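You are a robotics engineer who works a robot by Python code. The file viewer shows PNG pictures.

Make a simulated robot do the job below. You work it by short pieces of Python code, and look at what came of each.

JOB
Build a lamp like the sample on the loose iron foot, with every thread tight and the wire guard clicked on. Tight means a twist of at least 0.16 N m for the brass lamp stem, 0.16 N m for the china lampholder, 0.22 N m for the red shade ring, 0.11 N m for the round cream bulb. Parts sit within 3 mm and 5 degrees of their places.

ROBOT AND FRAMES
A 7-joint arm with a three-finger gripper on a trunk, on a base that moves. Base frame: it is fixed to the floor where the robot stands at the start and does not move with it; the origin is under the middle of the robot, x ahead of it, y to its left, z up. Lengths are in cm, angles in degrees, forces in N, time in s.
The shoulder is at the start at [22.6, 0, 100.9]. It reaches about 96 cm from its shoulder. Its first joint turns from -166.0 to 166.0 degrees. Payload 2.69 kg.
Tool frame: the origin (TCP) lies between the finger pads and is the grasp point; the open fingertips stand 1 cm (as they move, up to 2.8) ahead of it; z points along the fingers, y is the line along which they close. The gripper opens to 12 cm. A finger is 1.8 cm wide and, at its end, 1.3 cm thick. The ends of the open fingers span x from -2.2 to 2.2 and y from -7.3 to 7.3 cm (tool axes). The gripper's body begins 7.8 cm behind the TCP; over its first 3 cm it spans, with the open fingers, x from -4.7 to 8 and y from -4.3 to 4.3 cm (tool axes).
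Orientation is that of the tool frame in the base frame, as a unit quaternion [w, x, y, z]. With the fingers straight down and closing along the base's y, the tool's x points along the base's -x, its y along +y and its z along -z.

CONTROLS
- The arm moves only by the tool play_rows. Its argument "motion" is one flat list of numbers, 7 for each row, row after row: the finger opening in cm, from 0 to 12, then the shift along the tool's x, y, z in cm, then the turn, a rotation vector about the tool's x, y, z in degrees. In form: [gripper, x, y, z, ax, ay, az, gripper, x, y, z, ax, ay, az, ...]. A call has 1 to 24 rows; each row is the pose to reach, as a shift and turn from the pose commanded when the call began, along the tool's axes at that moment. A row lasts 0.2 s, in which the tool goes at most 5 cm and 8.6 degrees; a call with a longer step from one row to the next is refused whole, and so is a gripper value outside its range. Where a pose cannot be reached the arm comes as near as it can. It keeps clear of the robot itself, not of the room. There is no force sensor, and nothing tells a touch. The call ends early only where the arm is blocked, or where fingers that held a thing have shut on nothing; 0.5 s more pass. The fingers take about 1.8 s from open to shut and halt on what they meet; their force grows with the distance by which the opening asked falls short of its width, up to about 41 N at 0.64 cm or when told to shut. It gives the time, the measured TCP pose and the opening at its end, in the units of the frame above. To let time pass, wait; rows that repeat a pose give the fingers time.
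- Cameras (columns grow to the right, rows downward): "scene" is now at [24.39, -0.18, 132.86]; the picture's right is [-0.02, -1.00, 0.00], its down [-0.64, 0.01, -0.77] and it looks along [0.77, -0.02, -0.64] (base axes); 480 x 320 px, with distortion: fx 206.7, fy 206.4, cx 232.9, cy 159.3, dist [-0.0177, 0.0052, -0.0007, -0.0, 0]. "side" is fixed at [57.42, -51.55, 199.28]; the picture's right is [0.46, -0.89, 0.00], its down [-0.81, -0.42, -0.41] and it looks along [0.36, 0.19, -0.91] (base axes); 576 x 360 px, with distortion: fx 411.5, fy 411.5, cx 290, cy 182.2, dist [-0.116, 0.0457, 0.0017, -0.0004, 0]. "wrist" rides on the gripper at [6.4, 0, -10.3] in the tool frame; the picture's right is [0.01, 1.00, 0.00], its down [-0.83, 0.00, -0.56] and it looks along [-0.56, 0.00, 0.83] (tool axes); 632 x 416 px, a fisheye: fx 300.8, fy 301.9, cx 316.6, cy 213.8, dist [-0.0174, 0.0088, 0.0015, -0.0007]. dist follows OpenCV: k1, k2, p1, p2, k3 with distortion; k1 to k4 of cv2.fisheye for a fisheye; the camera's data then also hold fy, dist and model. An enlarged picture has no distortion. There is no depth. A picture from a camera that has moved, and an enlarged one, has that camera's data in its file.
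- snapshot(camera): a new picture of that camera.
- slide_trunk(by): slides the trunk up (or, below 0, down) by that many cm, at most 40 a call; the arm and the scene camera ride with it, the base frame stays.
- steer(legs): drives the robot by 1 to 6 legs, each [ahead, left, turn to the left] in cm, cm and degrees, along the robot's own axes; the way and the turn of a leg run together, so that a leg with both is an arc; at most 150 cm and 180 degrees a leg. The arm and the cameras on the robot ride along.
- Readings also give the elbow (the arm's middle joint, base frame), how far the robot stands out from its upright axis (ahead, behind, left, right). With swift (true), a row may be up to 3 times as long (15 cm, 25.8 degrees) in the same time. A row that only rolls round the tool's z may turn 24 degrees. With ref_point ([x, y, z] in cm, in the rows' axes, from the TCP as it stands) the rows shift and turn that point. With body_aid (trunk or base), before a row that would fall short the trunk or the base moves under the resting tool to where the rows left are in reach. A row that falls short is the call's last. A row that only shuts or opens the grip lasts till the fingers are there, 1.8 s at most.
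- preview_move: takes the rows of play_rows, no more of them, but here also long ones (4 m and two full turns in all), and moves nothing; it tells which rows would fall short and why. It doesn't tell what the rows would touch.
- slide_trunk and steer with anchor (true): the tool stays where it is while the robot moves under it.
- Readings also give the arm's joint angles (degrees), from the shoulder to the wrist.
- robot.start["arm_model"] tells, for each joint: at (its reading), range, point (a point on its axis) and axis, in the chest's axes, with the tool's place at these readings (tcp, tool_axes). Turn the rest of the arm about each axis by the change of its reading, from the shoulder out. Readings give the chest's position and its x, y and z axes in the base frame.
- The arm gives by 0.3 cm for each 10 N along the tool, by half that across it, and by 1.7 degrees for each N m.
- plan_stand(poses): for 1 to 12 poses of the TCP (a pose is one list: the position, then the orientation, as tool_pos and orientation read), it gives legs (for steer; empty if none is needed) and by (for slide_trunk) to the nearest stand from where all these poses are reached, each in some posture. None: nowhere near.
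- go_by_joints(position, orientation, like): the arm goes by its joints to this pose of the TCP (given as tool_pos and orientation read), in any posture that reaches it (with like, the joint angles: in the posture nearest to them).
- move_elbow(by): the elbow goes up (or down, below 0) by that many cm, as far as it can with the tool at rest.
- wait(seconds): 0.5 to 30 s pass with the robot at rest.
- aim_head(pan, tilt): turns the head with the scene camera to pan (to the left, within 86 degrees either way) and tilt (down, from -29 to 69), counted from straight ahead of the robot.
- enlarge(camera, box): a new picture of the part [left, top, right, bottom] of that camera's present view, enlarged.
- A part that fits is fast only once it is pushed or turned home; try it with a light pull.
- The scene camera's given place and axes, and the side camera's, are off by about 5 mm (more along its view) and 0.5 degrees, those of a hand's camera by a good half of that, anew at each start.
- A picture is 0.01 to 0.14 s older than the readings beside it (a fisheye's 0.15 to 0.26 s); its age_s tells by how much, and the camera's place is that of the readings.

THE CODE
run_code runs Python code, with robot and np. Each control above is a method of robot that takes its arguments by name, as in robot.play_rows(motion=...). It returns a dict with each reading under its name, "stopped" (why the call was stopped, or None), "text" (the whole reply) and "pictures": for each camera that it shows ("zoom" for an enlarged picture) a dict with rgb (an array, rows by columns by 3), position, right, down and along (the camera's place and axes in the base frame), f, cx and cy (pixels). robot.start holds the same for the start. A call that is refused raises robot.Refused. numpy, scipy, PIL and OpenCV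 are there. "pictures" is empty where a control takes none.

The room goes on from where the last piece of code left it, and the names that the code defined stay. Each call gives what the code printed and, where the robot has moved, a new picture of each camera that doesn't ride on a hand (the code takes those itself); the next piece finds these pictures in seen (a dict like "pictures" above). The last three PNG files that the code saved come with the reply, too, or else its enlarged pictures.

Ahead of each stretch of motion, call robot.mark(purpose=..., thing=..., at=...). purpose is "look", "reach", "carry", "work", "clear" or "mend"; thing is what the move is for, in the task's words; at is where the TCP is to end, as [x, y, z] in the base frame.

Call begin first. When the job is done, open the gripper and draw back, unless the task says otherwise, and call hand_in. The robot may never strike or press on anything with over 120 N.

Request:
begin()

```text
The code runs in /workdir/runs/start0.
time_s: 0.0
tool_pos: [54.19, 29.54, 101.94]
orientation: [0.0, 0.0, 1.0, 0.0]
opening: 12.03
joint angles: [-97.0, 103.2, 62.4, 104.6, -111.2, -112.2, -15.1]
elbow: [21.73, 34.71, 110.81]
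trunk travel left (down, up): [-58.6, 2.7]
robot x, y, heading: [0.13, -0.17, -0.0]
stands out: [58.8, 30.6, 41.5, 30.6]
chest position: [12.65, 0.03, 100.99]
chest axes: [[1.0, 0.0, 0.0], [0.0, 1.0, 0.0], [0.0, 0.0, 1.0]]
head pan, tilt: [-1.2, 39.7]
at 0 s; pictures: scene, side
```

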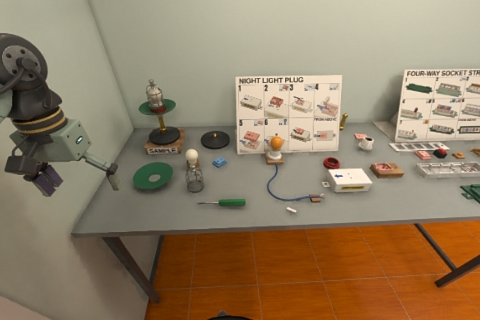

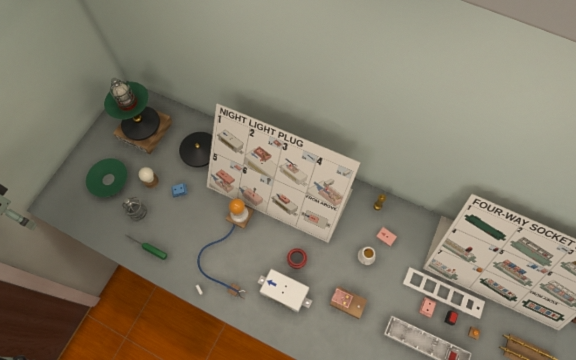

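```python
import json
from PIL import Image
print(robot.start.keys())
print(robot.start['arm_model'])
print(robot.start['text'])
def show(p,name):
    Image.fromarray(p['rgb']).save(name)
r=robot.enlarge(camera='scene',box=[125,70,205,160]); print(r['text']); z1=r['pictures']['zoom']; print({k:v for k,v in z1.items() if k!='rgb'}, z1['rgb'].shape)
r=robot.enlarge(camera='side',box=[90,70,186,160]); z2=r['pictures']['zoom']
r=robot.enlarge(camera='side',box=[75,120,225,235]); z3=r['pictures']['zoom']
```

```text
dict_keys(['stopped', 'text', 'time_s', 'tool_pos', 'orientation', 'opening', 'joint angles', 'elbow', 'trunk travel left (down, up)', 'robot x, y, heading', 'stands out', 'chest position', 'chest axes', 'head pan, tilt', 'pictures', 'arm_model'])
{'at': [-96.98, 103.19, 62.44, 104.63, -111.2, -112.23, -15.13], 'range': [[-164.0, 164.0], [-66.0, 124.0], [-147.0, 147.0], [2.0, 147.0], [-164.0, 164.0], [-115.0, 115.0], [-172.0, 172.0]], 'point': [[10.0, 0.0, 10.0], [10.0, 0.0, 0.0], [8.72, 10.44, 2.46], [8.89, 34.8, 9.8], [19.58, 35.32, 15.34], [41.45, 29.42, 24.6], [41.45, 29.42, 17.6]], 'axis': [[0.0, 0.0, -1.0], [0.9926, 0.1215, 0.0], [-0.1183, 0.9664, 0.2282], [0.4347, 0.2571, -0.8631], [0.8937, -0.2412, 0.3783], [-0.2606, -0.9654, 0.0001], [0.0, -0.0001, -1.0]], 'slides': [False, False, False, False, False, False, False], 'tcp': [41.45, 29.42, 1.06], 'tool_axes': [[-1.0, -0.0004, 0.0], [-0.0004, 1.0, -0.0001], [0.0, -0.0001, -1.0]]}
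time_s: 0.0
tool_pos: [54.19, 29.54, 101.94]
orientation: [0.0, 0.0, 1.0, 0.0]
opening: 12.03
joint angles: [-97.0, 103.2, 62.4, 104.6, -111.2, -112.2, -15.1]
elbow: [21.73, 34.71, 110.81]
trunk travel left (down, up): [-58.6, 2.7]
robot x, y, heading: [0.13, -0.17, -0.0]
stands out: [58.8, 30.6, 41.5, 30.6]
chest position: [12.65, 0.03, 100.99]
chest axes: [[1.0, 0.0, 0.0], [0.0, 1.0, 0.0], [0.0, 0.0, 1.0]]
head pan, tilt: [-1.2, 39.7]
3.53 times; it has an f, cx and cy of its own
{'position': array([ 24.39,  -0.18, 132.86]), 'right': array([-0.0206, -0.9998,  0.    ]), 'down': array([-0.6392,  0.0132, -0.7689]), 'along': array([ 0.7688, -0.0158, -0.6393]), 'f': 729.1, 'cx': 480.5, 'cy': 317.3, 'age_s': 0.105} (320, 480, 3)
at 0 s; pictures: 002_zoom.png, 003_zoom.png, 004_zoom.png
```

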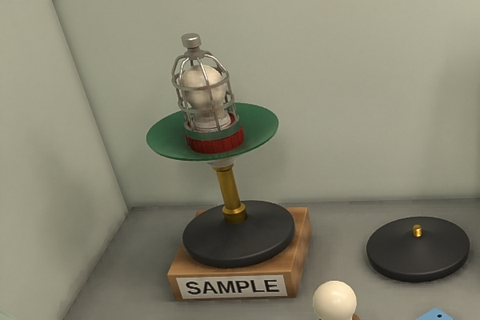

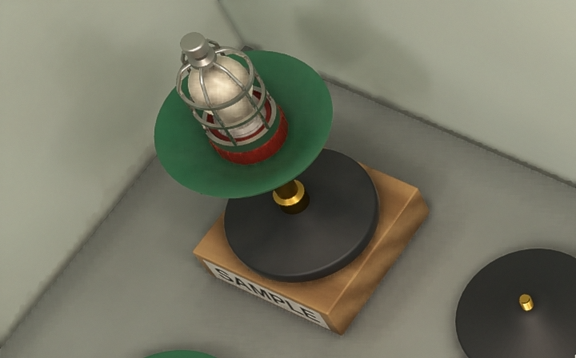

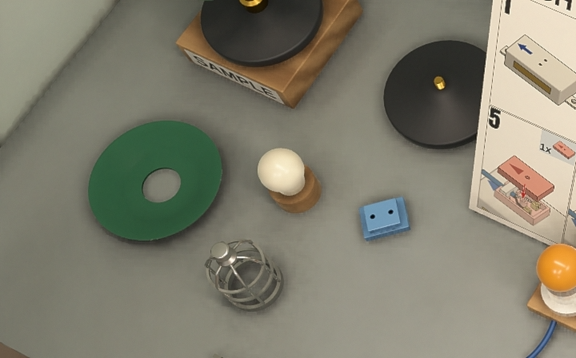

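```python
Z={}
def zoom(cam,box,name=None):
    r=robot.enlarge(camera=cam,box=box); z=r['pictures']['zoom']
    if name: Z[name]=z
    return z
Z['z1']=z1;Z['z2']=z2;Z['z3']=z3
zoom('side',[280,180,410,280],'z4')
zoom('scene',[310,105,390,175],'z5')
zoom('scene',[125,125,245,205],'z6')
```

```text
at 0 s; pictures: 005_zoom.png, 006_zoom.png, 007_zoom.png
```

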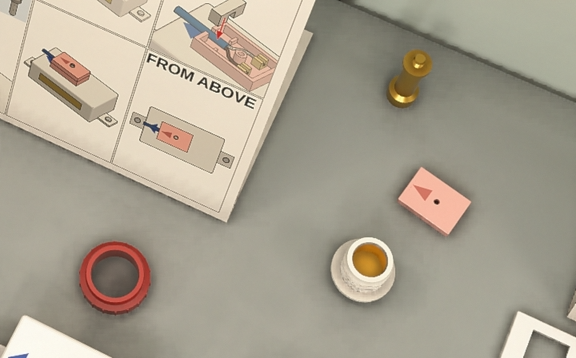

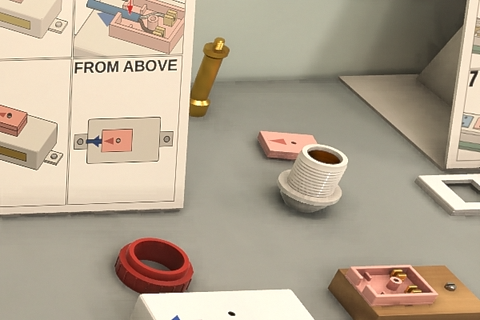

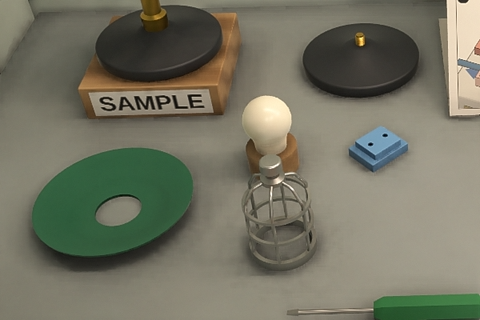

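```python
import cv2
def up(z,name,s=2):
    im=Image.fromarray(z['rgb']); im=im.resize((im.width*s,im.height*s),Image.LANCZOS); im.save(name)
z=zoom('scene',[120,75,200,128],'s_top'); up(z,'a.png',3); print(z['f'])
z=zoom('scene',[120,105,200,158],'s_bot'); up(z,'b.png',3); print(z['f'])
z=zoom('side',[82,72,178,132],'d_top'); up(z,'c.png',2); print(z['f'])
```

```text
1229.6
1230.9
2311.7
at 0 s; pictures: a.png, b.png, c.png
```

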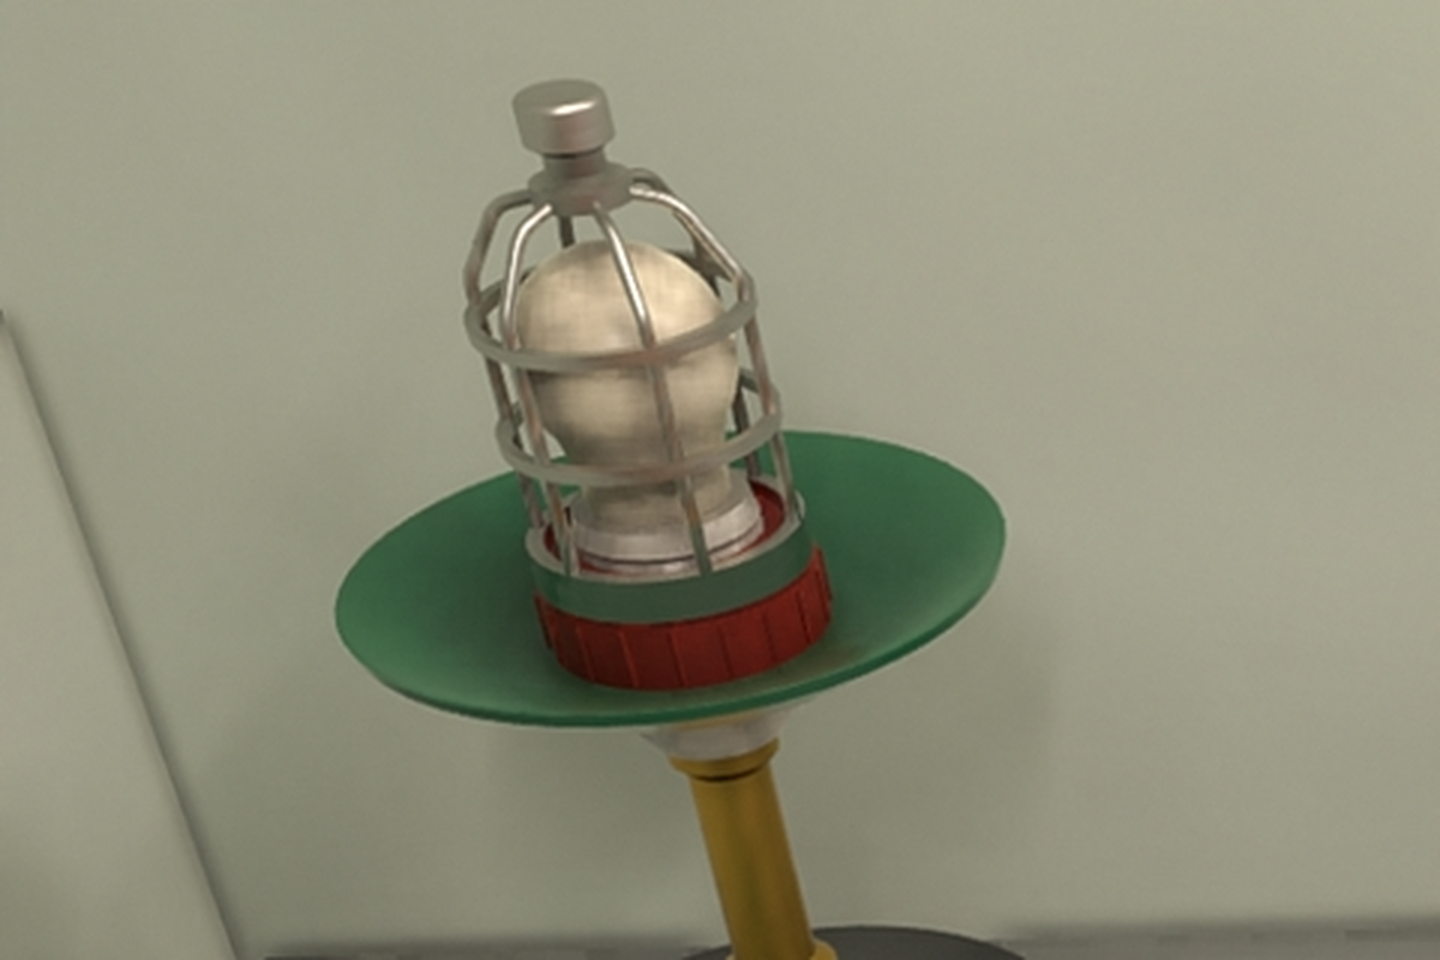

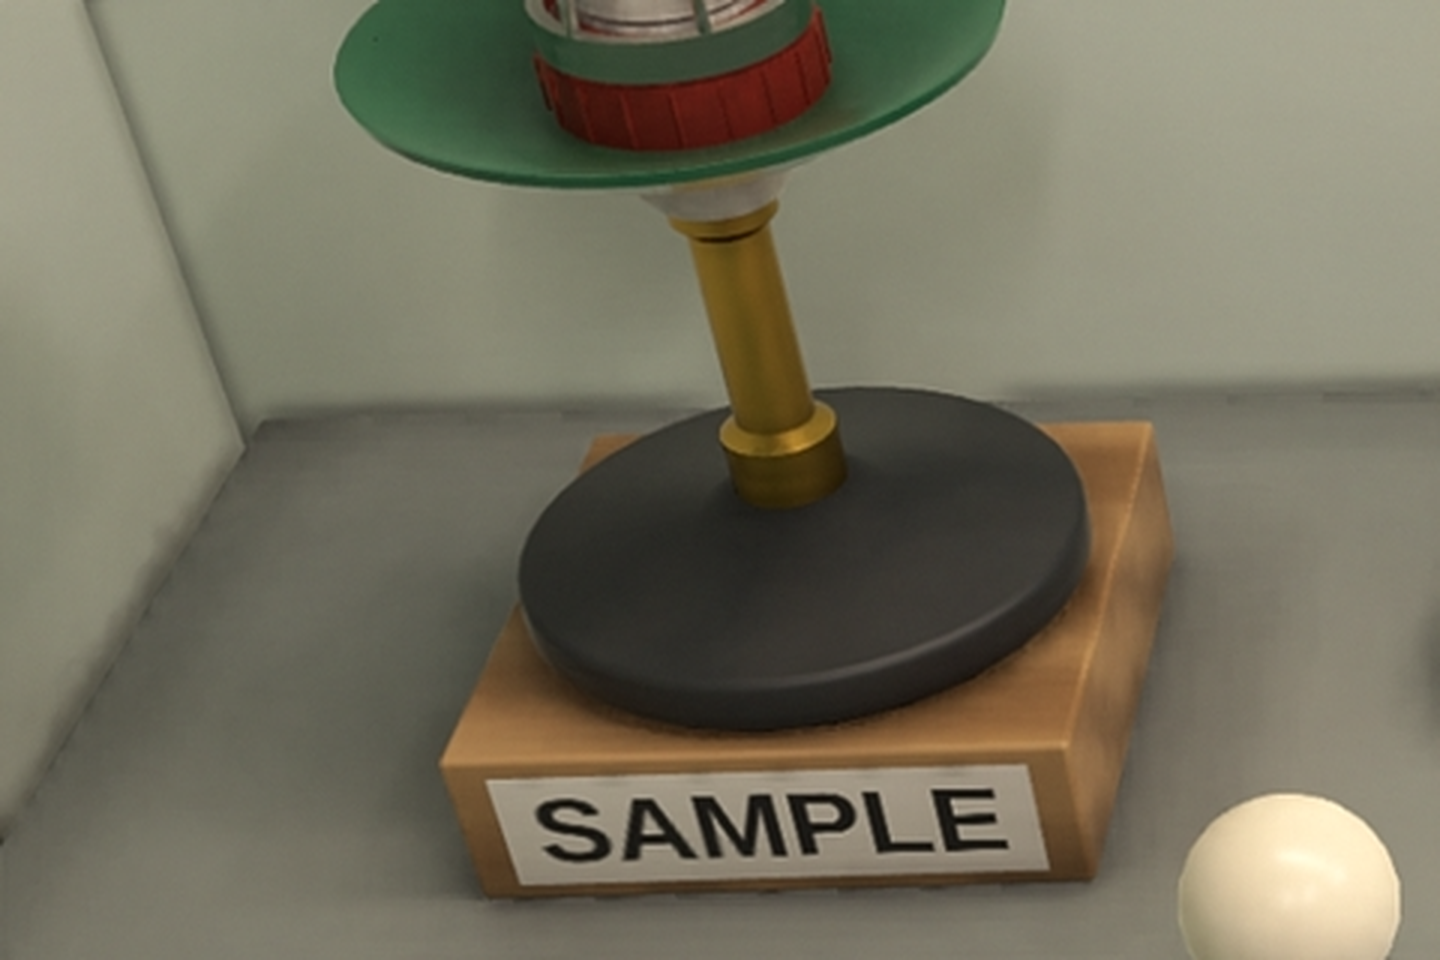

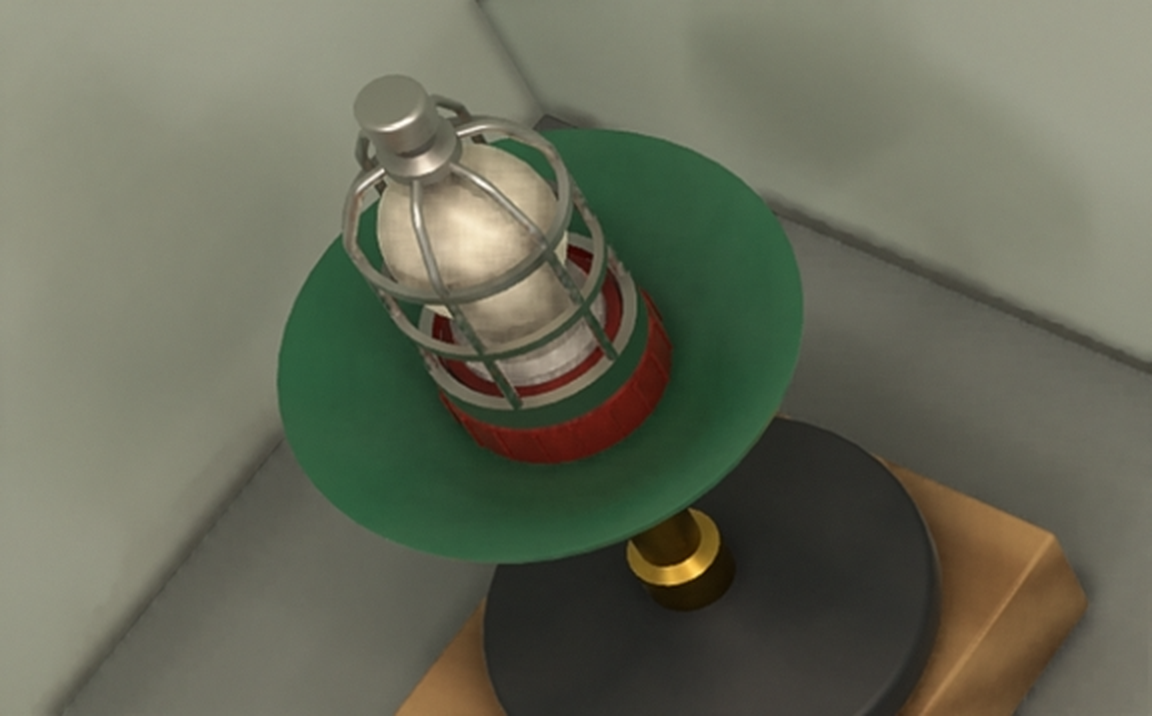

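```python
def cz(cam,u,v,name,k=6):
    W,H={'scene':(480,320),'side':(576,360),'wrist':(632,416)}[cam]
    w,h=W/k,H/k
    l=min(max(u-w/2,0),W-w); t=min(max(v-h/2,0),H-h)
    return zoom(cam,[l,t,l+w,t+h],name)
def pair(a,b,name,s=2):
    A=Image.fromarray(a['rgb']);B=Image.fromarray(b['rgb'])
    A=A.resize((A.width*s,A.height*s),Image.LANCZOS);B=B.resize((B.width*s,B.height*s),Image.LANCZOS)
    im=Image.new('RGB',(max(A.width,B.width),A.height+B.height)); im.paste(A,(0,0)); im.paste(B,(0,A.height)); im.save(name)
pair(cz('scene',210,148,'s_foot'),cz('side',180,165,'d_foot'),'a.png')
pair(cz('scene',170,172,'s_shade'),cz('side',124,192,'d_shade'),'b.png')
pair(cz('scene',355,133,'s_stem'),cz('side',380,220,'d_stem'),'c.png')
```

```text
at 0 s; pictures: a.png, b.png, c.png
```

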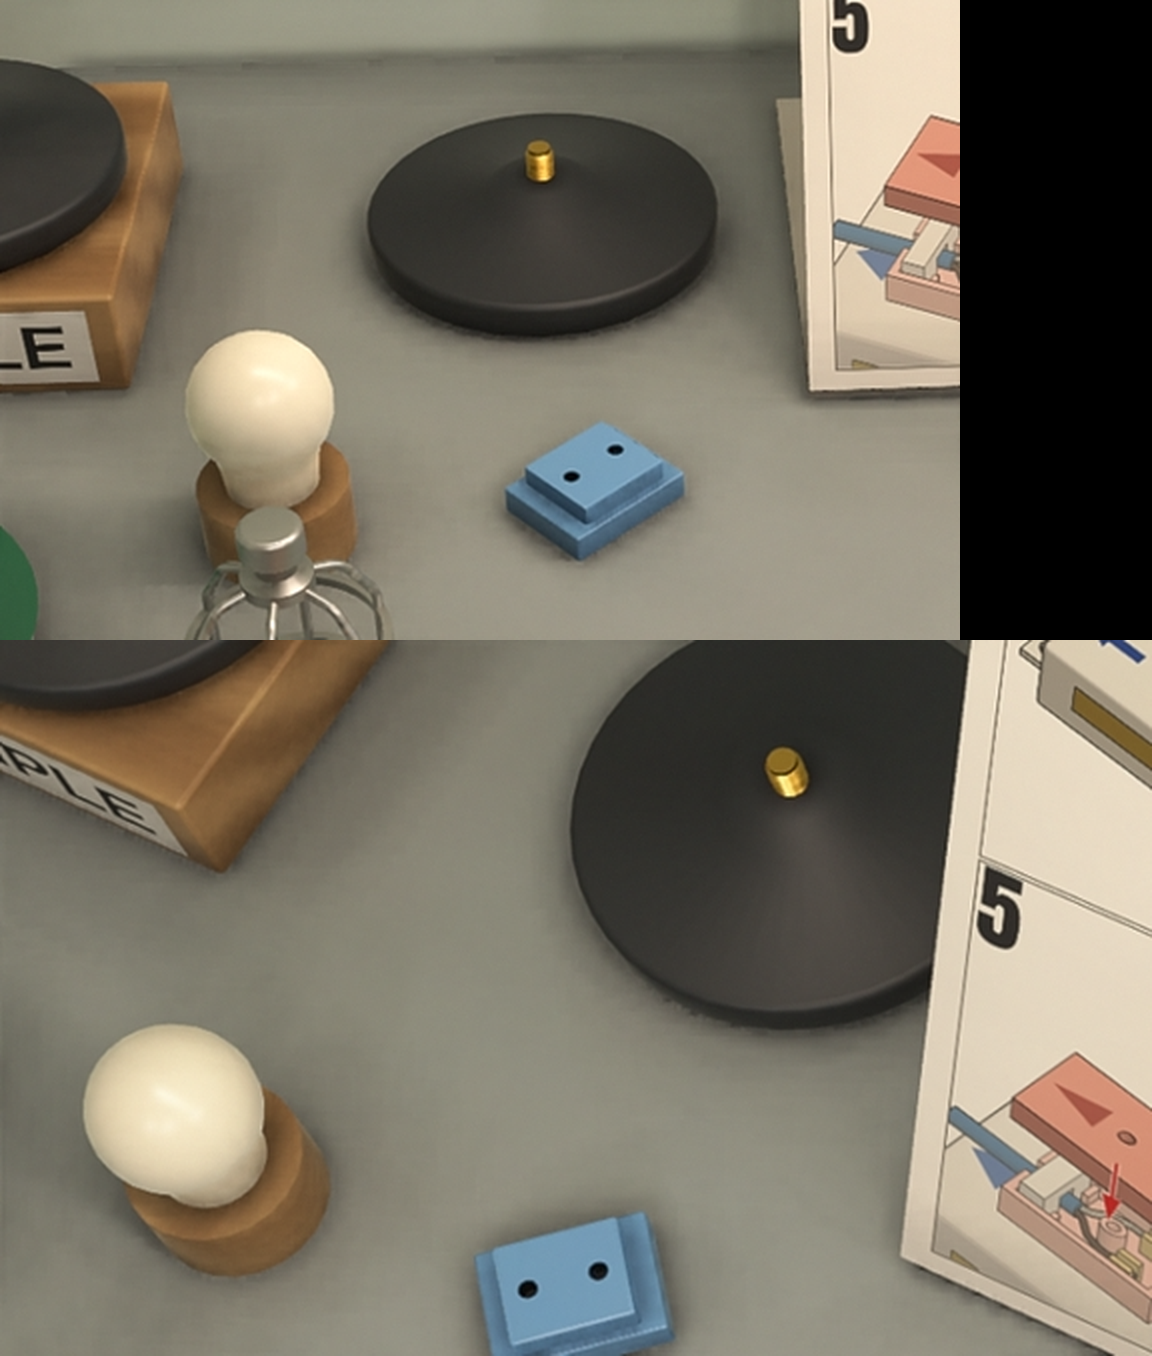

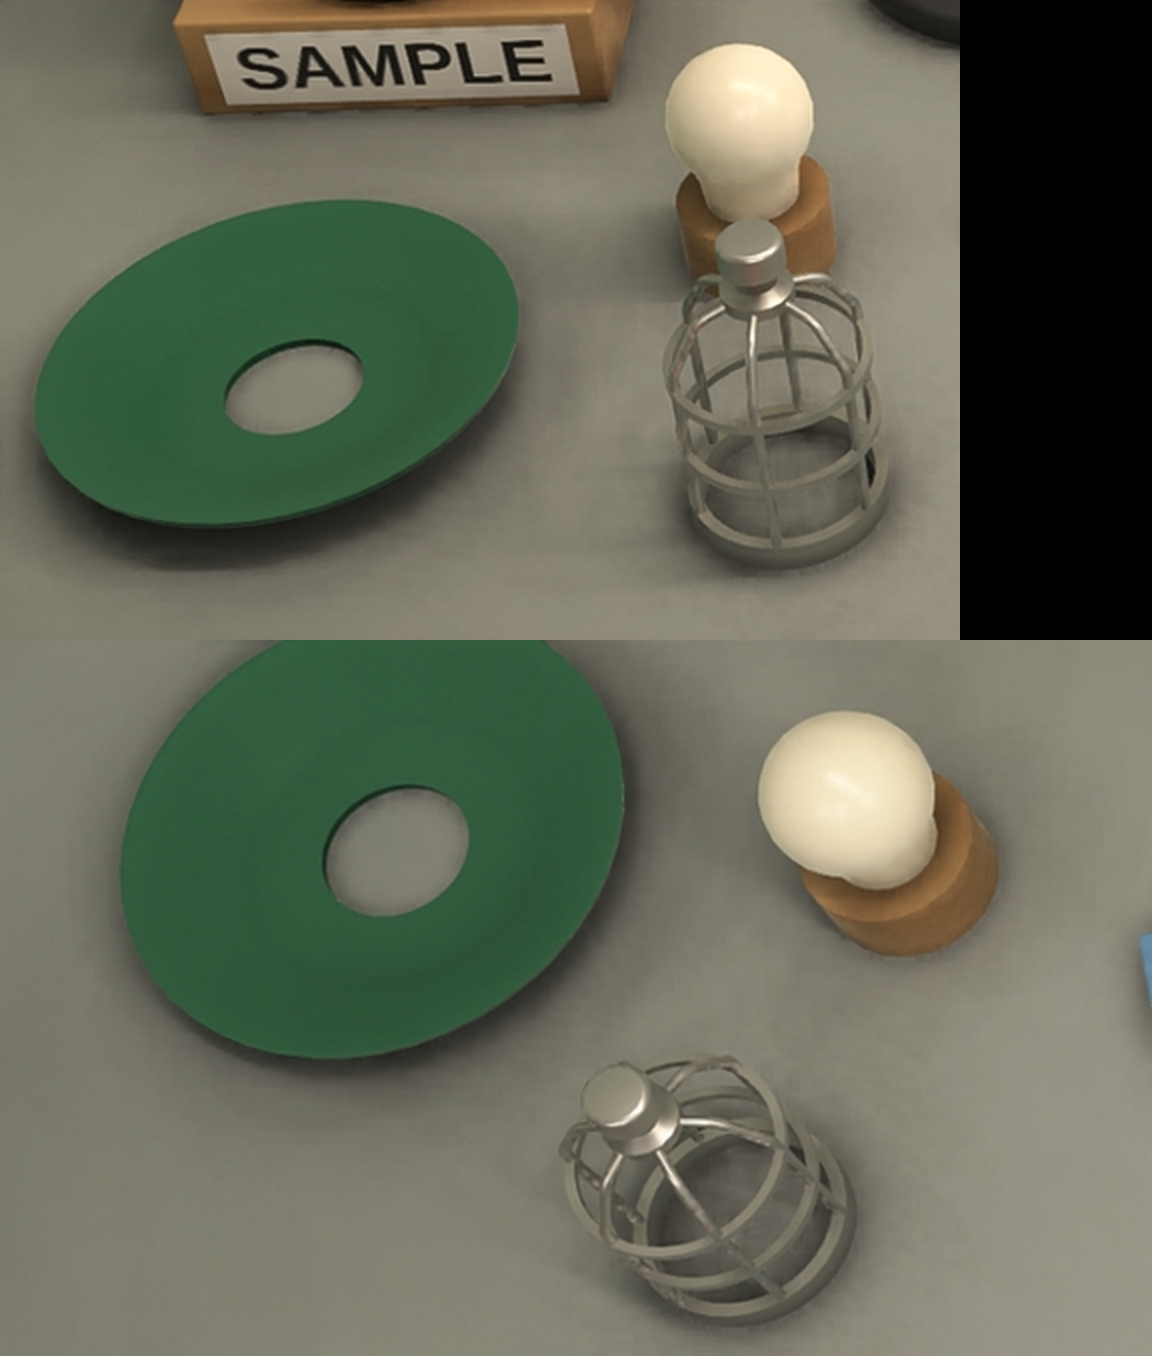

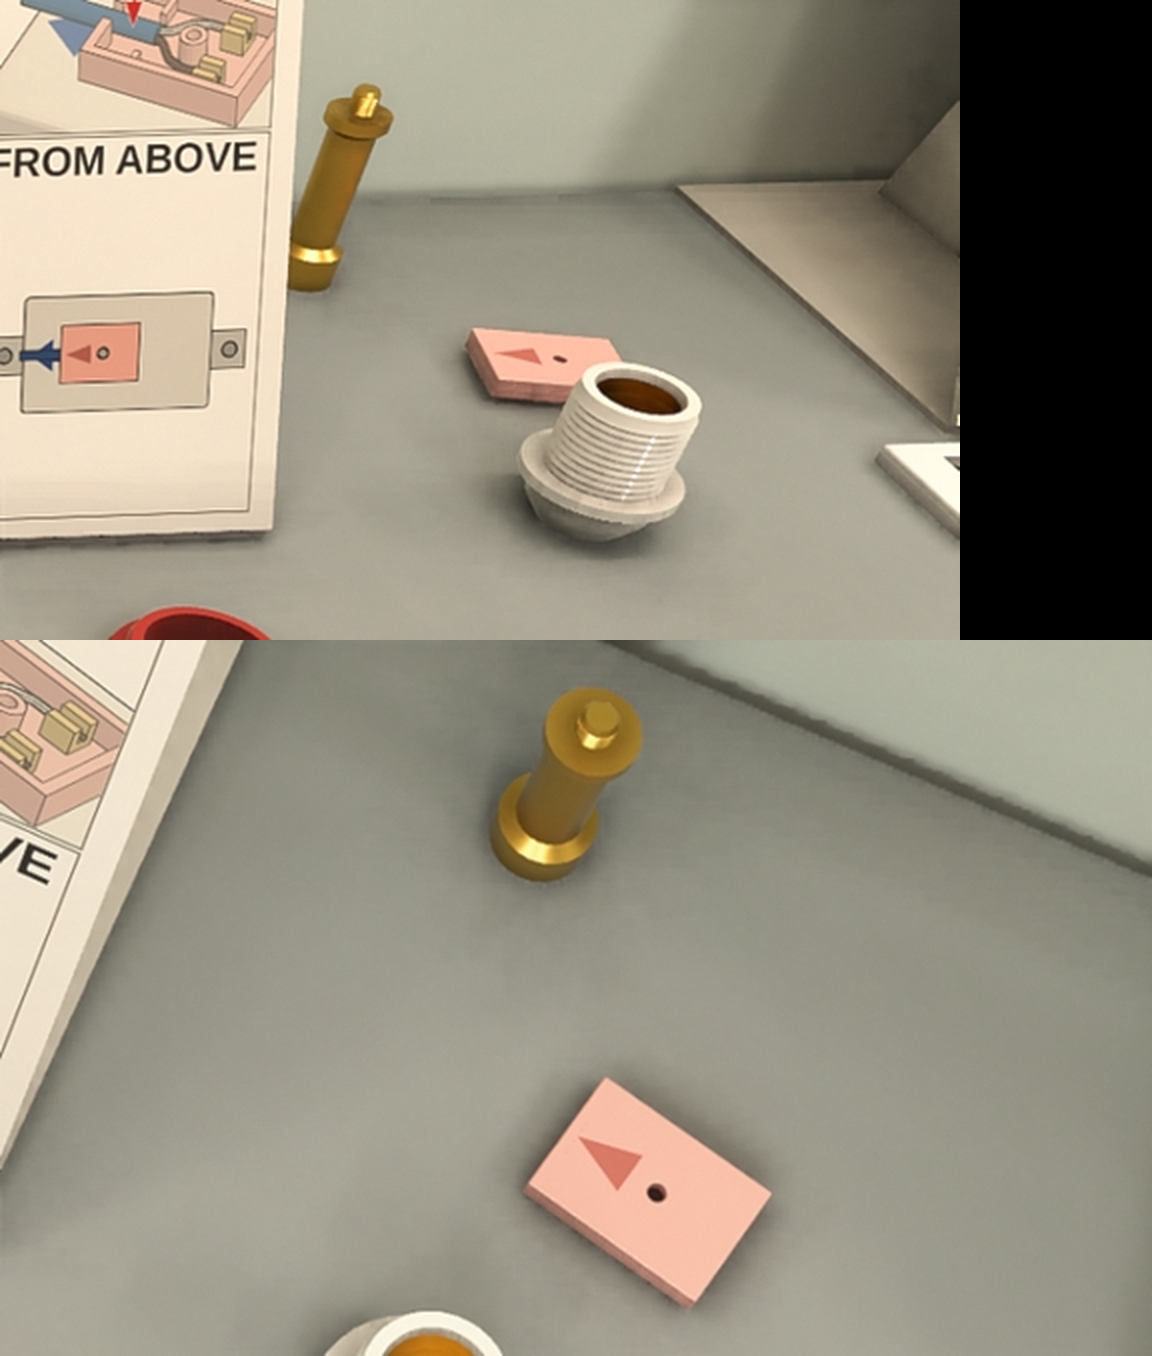

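```python
np.set_printoptions(precision=2,suppress=True,linewidth=150)
def ray(z,u,v):
    d=z['along']+z['right']*(u-z['cx'])/z['f']+z['down']*(v-z['cy'])/z.get('fy',z['f'])
    return np.array(z['position'],float), d/np.linalg.norm(d)
def tri(rs):
    A=np.zeros((3,3));b=np.zeros(3)
    for o,d in rs:
        M=np.eye(3)-np.outer(d,d);A+=M;b+=M@o
    p=np.linalg.solve(A,b)
    return p,[float(round(np.linalg.norm(np.cross(p-o,d)),2)) for o,d in rs]
def onz(r,z):
    o,d=r; return o+d*(z-o[2])/d[2]
def S(n,u,v,s=2): return ray(Z[n],(u+.5)/s-.5,(v+.5)/s-.5)
def D(n,u,v,s=2): return ray(Z[n],(u+.5)/s-.5,(v-640+.5)/s-.5)
pts={
'stud':[S('s_foot',539,147),D('d_foot',783,761)],
'bulb':[S('s_foot',260,402),D('d_foot',174,1110)],
'blue1':[S('s_foot',571,476),D('d_foot',528,1289)],
'blue2':[S('s_foot',615,450),D('d_foot',598,1271)],
'samplecorner_bot':[S('s_foot',128,387),D('d_foot',222,871)],
'samplecorner_top':[S('s_foot',109,297),D('d_foot',179,808)],
'guardtop':[S('s_shade',749,240),D('d_shade',614,1096)],
'shadehole':[S('s_shade',294,387),D('d_shade',396,850)],
'stemtop':[S('s_stem',368,90),D('d_stem',600,717)],
'pinkhole':[S('s_stem',560,358),D('d_stem',656,1193)],
'sampletop':[S('s_top',560,97,3),S('d_top',391,103)],
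}
for k,v in pts.items(): print(k,*tri(v))
pair(cz('scene',350,155,'s_ring'),cz('side',332,255,'d_ring'),'a.png')
pair(cz('scene',290,112,'s_post',3),cz('side',285,172,'d_post',2.3),'b.png')
pair(cz('scene',420,112,'s_post2',3),cz('side',470,250,'d_post2',2.3),'c.png')
```

```text
stud [101.51   5.88  83.36] [0.34, 0.34]
bulb [84.59 13.62 84.95] [0.37, 0.37]
blue1 [85.6   4.26 80.94] [0.32, 0.32]
blue2 [86.91  2.87 80.95] [0.3, 0.3]
samplecorner_bot [92.66 20.03 79.32] [0.36, 0.36]
samplecorner_top [92.59 19.98 83.22] [0.41, 0.41]
guardtop [73.94 11.45 89.12] [0.35, 0.35]
shadehole [78.57 27.11 79.31] [0.4, 0.4]
stemtop [110.25 -54.52  88.08] [0.17, 0.17]
pinkhole [102.24 -60.98  80.79] [0.14, 0.14]
sampletop [ 99.04  27.01 107.59] [0.4, 0.4]
at 0 s; pictures: a.png, b.png, c.png
```

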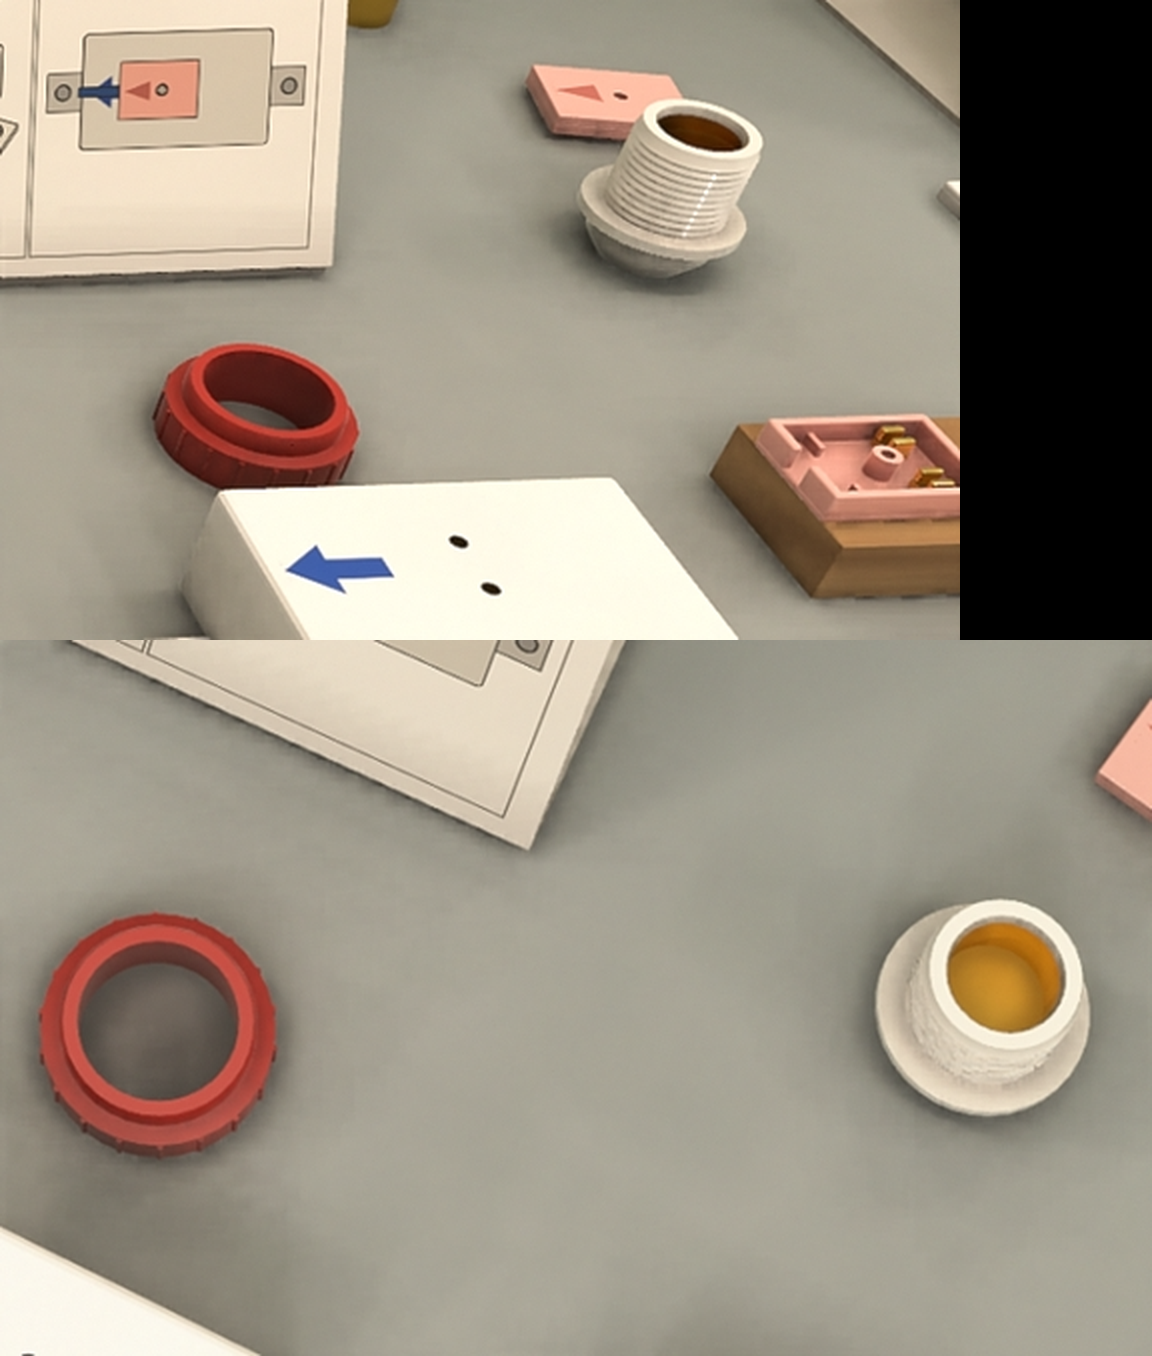

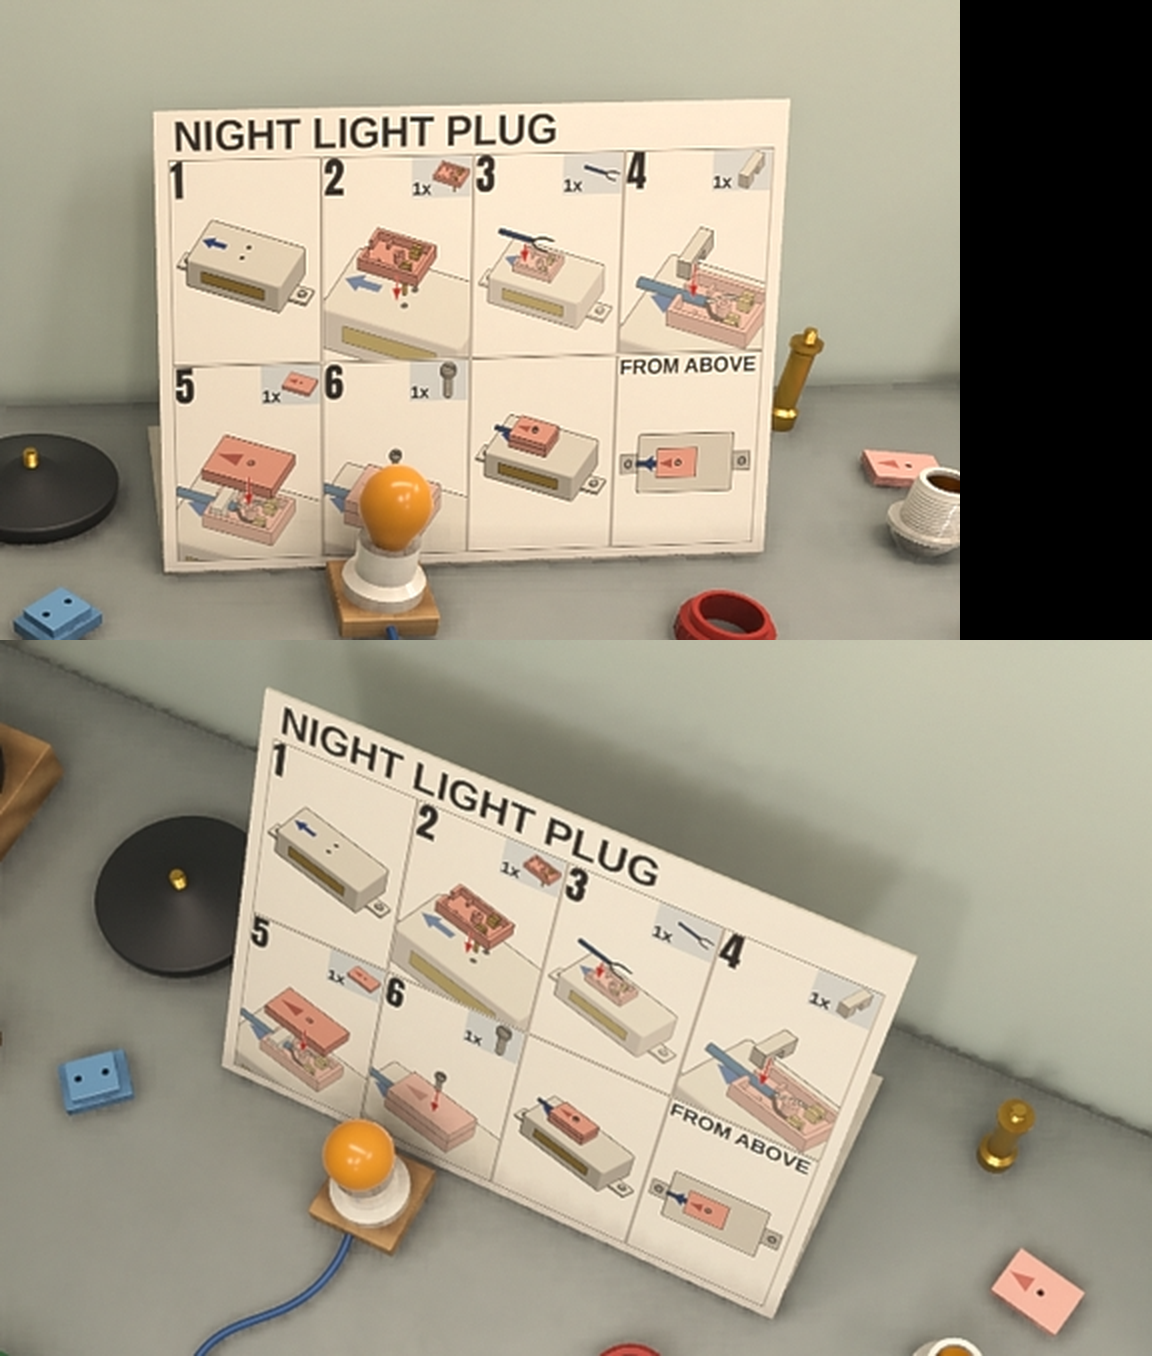

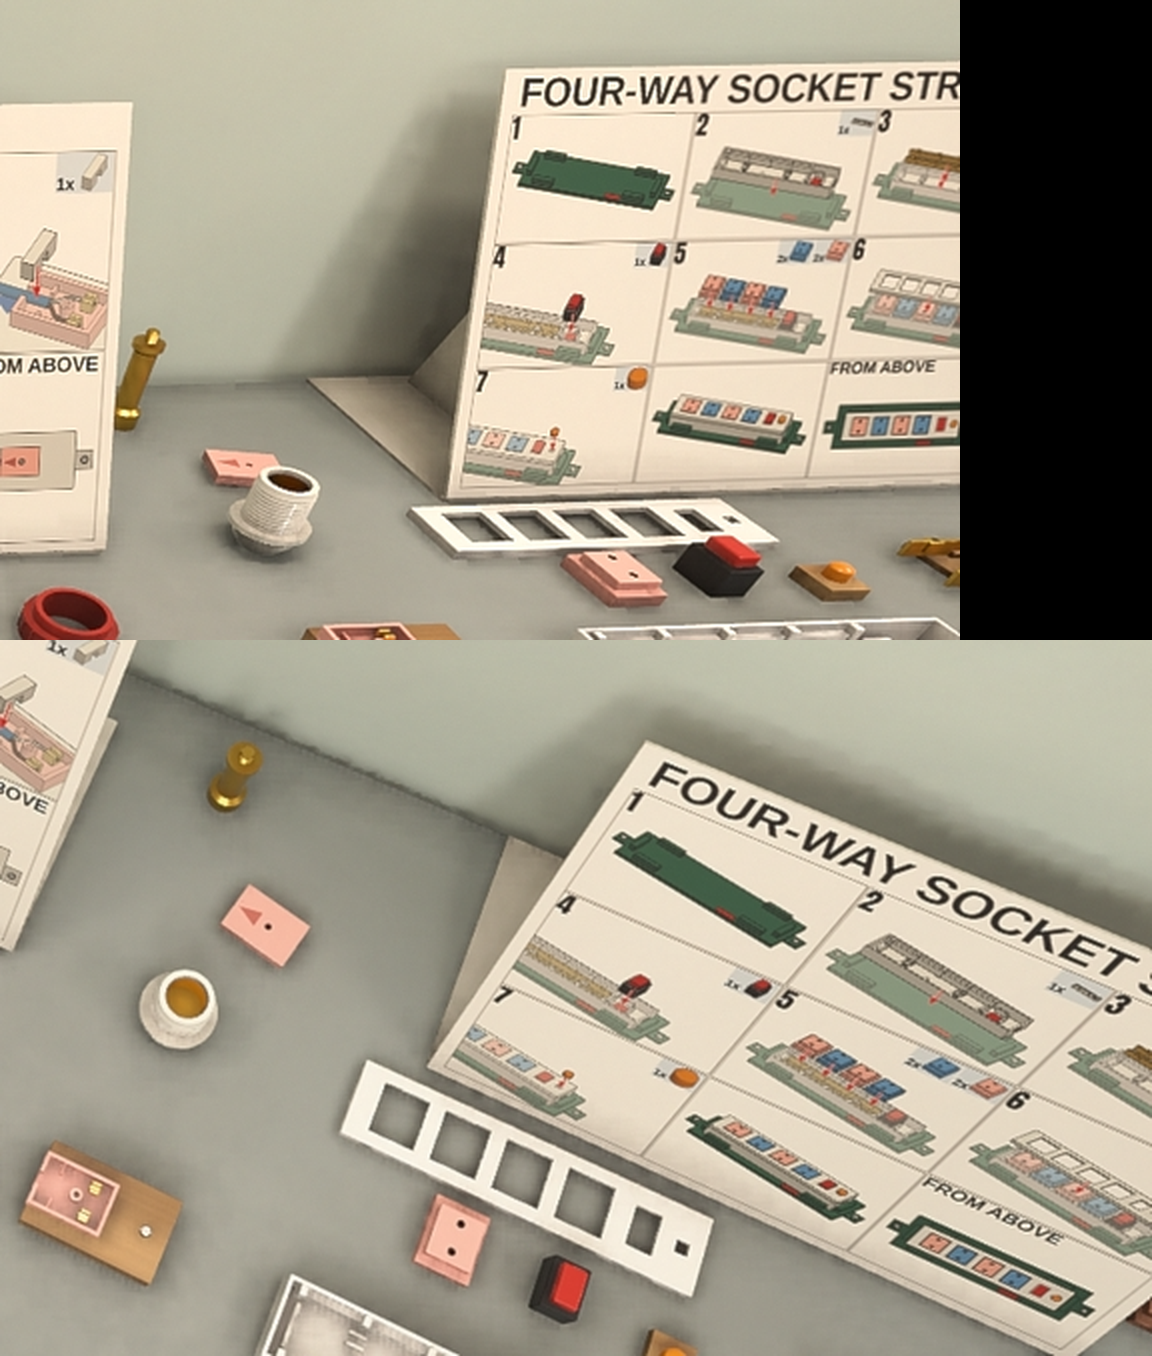

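```python
pts.update({
'ringtop':[S('s_ring',269,388),D('d_ring',158,1019)],
'holdertop':[S('s_ring',702,130),D('d_ring',1006,974)],
'p1_br':[S('s_ring',332,266),D('d_ring',528,849)],
'p1_tl':[S('s_post',153,112),D('d_post',266,690)],
'p1_tr':[S('s_post',790,100),D('d_post',916,957)],
'p1_bl':[S('s_post',166,571),D('d_post',222,1066)],
'p2_tl':[S('s_post2',506,70),D('d_post2',645,742)],
'p2_bl':[S('s_post2',447,496),D('d_post2',429,1066)],
'p2_back':[S('s_post2',307,379),D('d_post2',511,837)],
'orange':[S('s_post',396,500),D('d_post',358,1153)],
})
for k,v in pts.items(): print(k,*tri(v))
print('back edge', onz(S('s_foot',500,58),79.5), onz(D('d_stem',900,762),79.5), onz(S('s_bot',265,422,3),79.5), onz(S('s_bot',0,860,3),79.5))
sc=robot.start['pictures']['scene']; print({k:v for k,v in sc.items() if k!='rgb'})
print('front edge', onz(ray(sc,72,233),79.5), onz(ray(sc,240,227),79.5), onz(ray(sc,478,217),79.5))
r=robot.snapshot(camera='wrist'); w0=r['pictures']['wrist']; print({k:v for k,v in w0.items() if k!='rgb'}); up(w0,'a.png',2)
up(sc,'b.png',3)
z=zoom('scene',[0,80,180,200],'s_grip'); up(z,'c.png',3)
```

```text
stud [101.51   5.88  83.36] [0.34, 0.34]
bulb [84.59 13.62 84.95] [0.37, 0.37]
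blue1 [85.6   4.26 80.94] [0.32, 0.32]
blue2 [86.91  2.87 80.95] [0.3, 0.3]
samplecorner_bot [92.66 20.03 79.32] [0.36, 0.36]
samplecorner_top [92.59 19.98 83.22] [0.41, 0.41]
guardtop [73.94 11.45 89.12] [0.35, 0.35]
shadehole [78.57 27.11 79.31] [0.4, 0.4]
stemtop [110.25 -54.52  88.08] [0.17, 0.17]
pinkhole [102.24 -60.98  80.79] [0.14, 0.14]
sampletop [ 99.04  27.01 107.59] [0.4, 0.4]
ringtop [ 84.02 -39.85  81.77] [0.15, 0.15]
holdertop [ 93.69 -57.78  85.04] [0.11, 0.11]
p1_br [ 92.62 -46.02  80.1 ] [0.13, 0.13]
p1_tl [106.08  -3.16 106.24] [0.35, 0.35]
p1_tr [107.52 -45.35 106.4 ] [0.14, 0.14]
p1_bl [91.33 -3.74 79.95] [0.25, 0.25]
p2_tl [112.24 -73.66 107.02] [0.13, 0.13]
p2_bl [ 98.4  -74.29  80.34] [0.11, 0.11]
p2_back [116.79 -73.88  79.93] [0.18, 0.18]
orange [ 87.9  -18.03  88.15] [0.23, 0.23]
back edge [114.8    8.63  79.5 ] [116.7  -62.47  79.5 ] [113.69  46.73  79.5 ] [93.98 46.14 79.5 ]
{'position': array([ 24.39,  -0.18, 132.86]), 'right': array([-0.02, -1.  ,  0.  ]), 'down': array([-0.64,  0.01, -0.77]), 'along': array([ 0.77, -0.02, -0.64]), 'f': 206.7, 'cx': 232.9, 'cy': 159.3, 'fy': 206.4, 'dist': array([-0.02,  0.01, -0.  , -0.  ,  0.  ]), 'model': 'radial', 'age_s': 0.105}
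front edge [56.89 44.62 79.5 ] [57.81 -2.92 79.5 ] [ 59.72 -74.99  79.5 ]
{'position': array([ 47.59,  29.45, 112.28]), 'right': array([-0.01,  1.  , -0.  ]), 'down': array([0.83, 0.  , 0.55]), 'along': array([ 0.55,  0.  , -0.83]), 'f': 300.8, 'cx': 316.6, 'cy': 213.8, 'fy': 301.9, 'dist': array([-0.02,  0.01,  0.  , -0.  ]), 'model': 'fisheye', 'age_s': 0.191}
at 0 s; pictures: a.png, b.png, c.png
```

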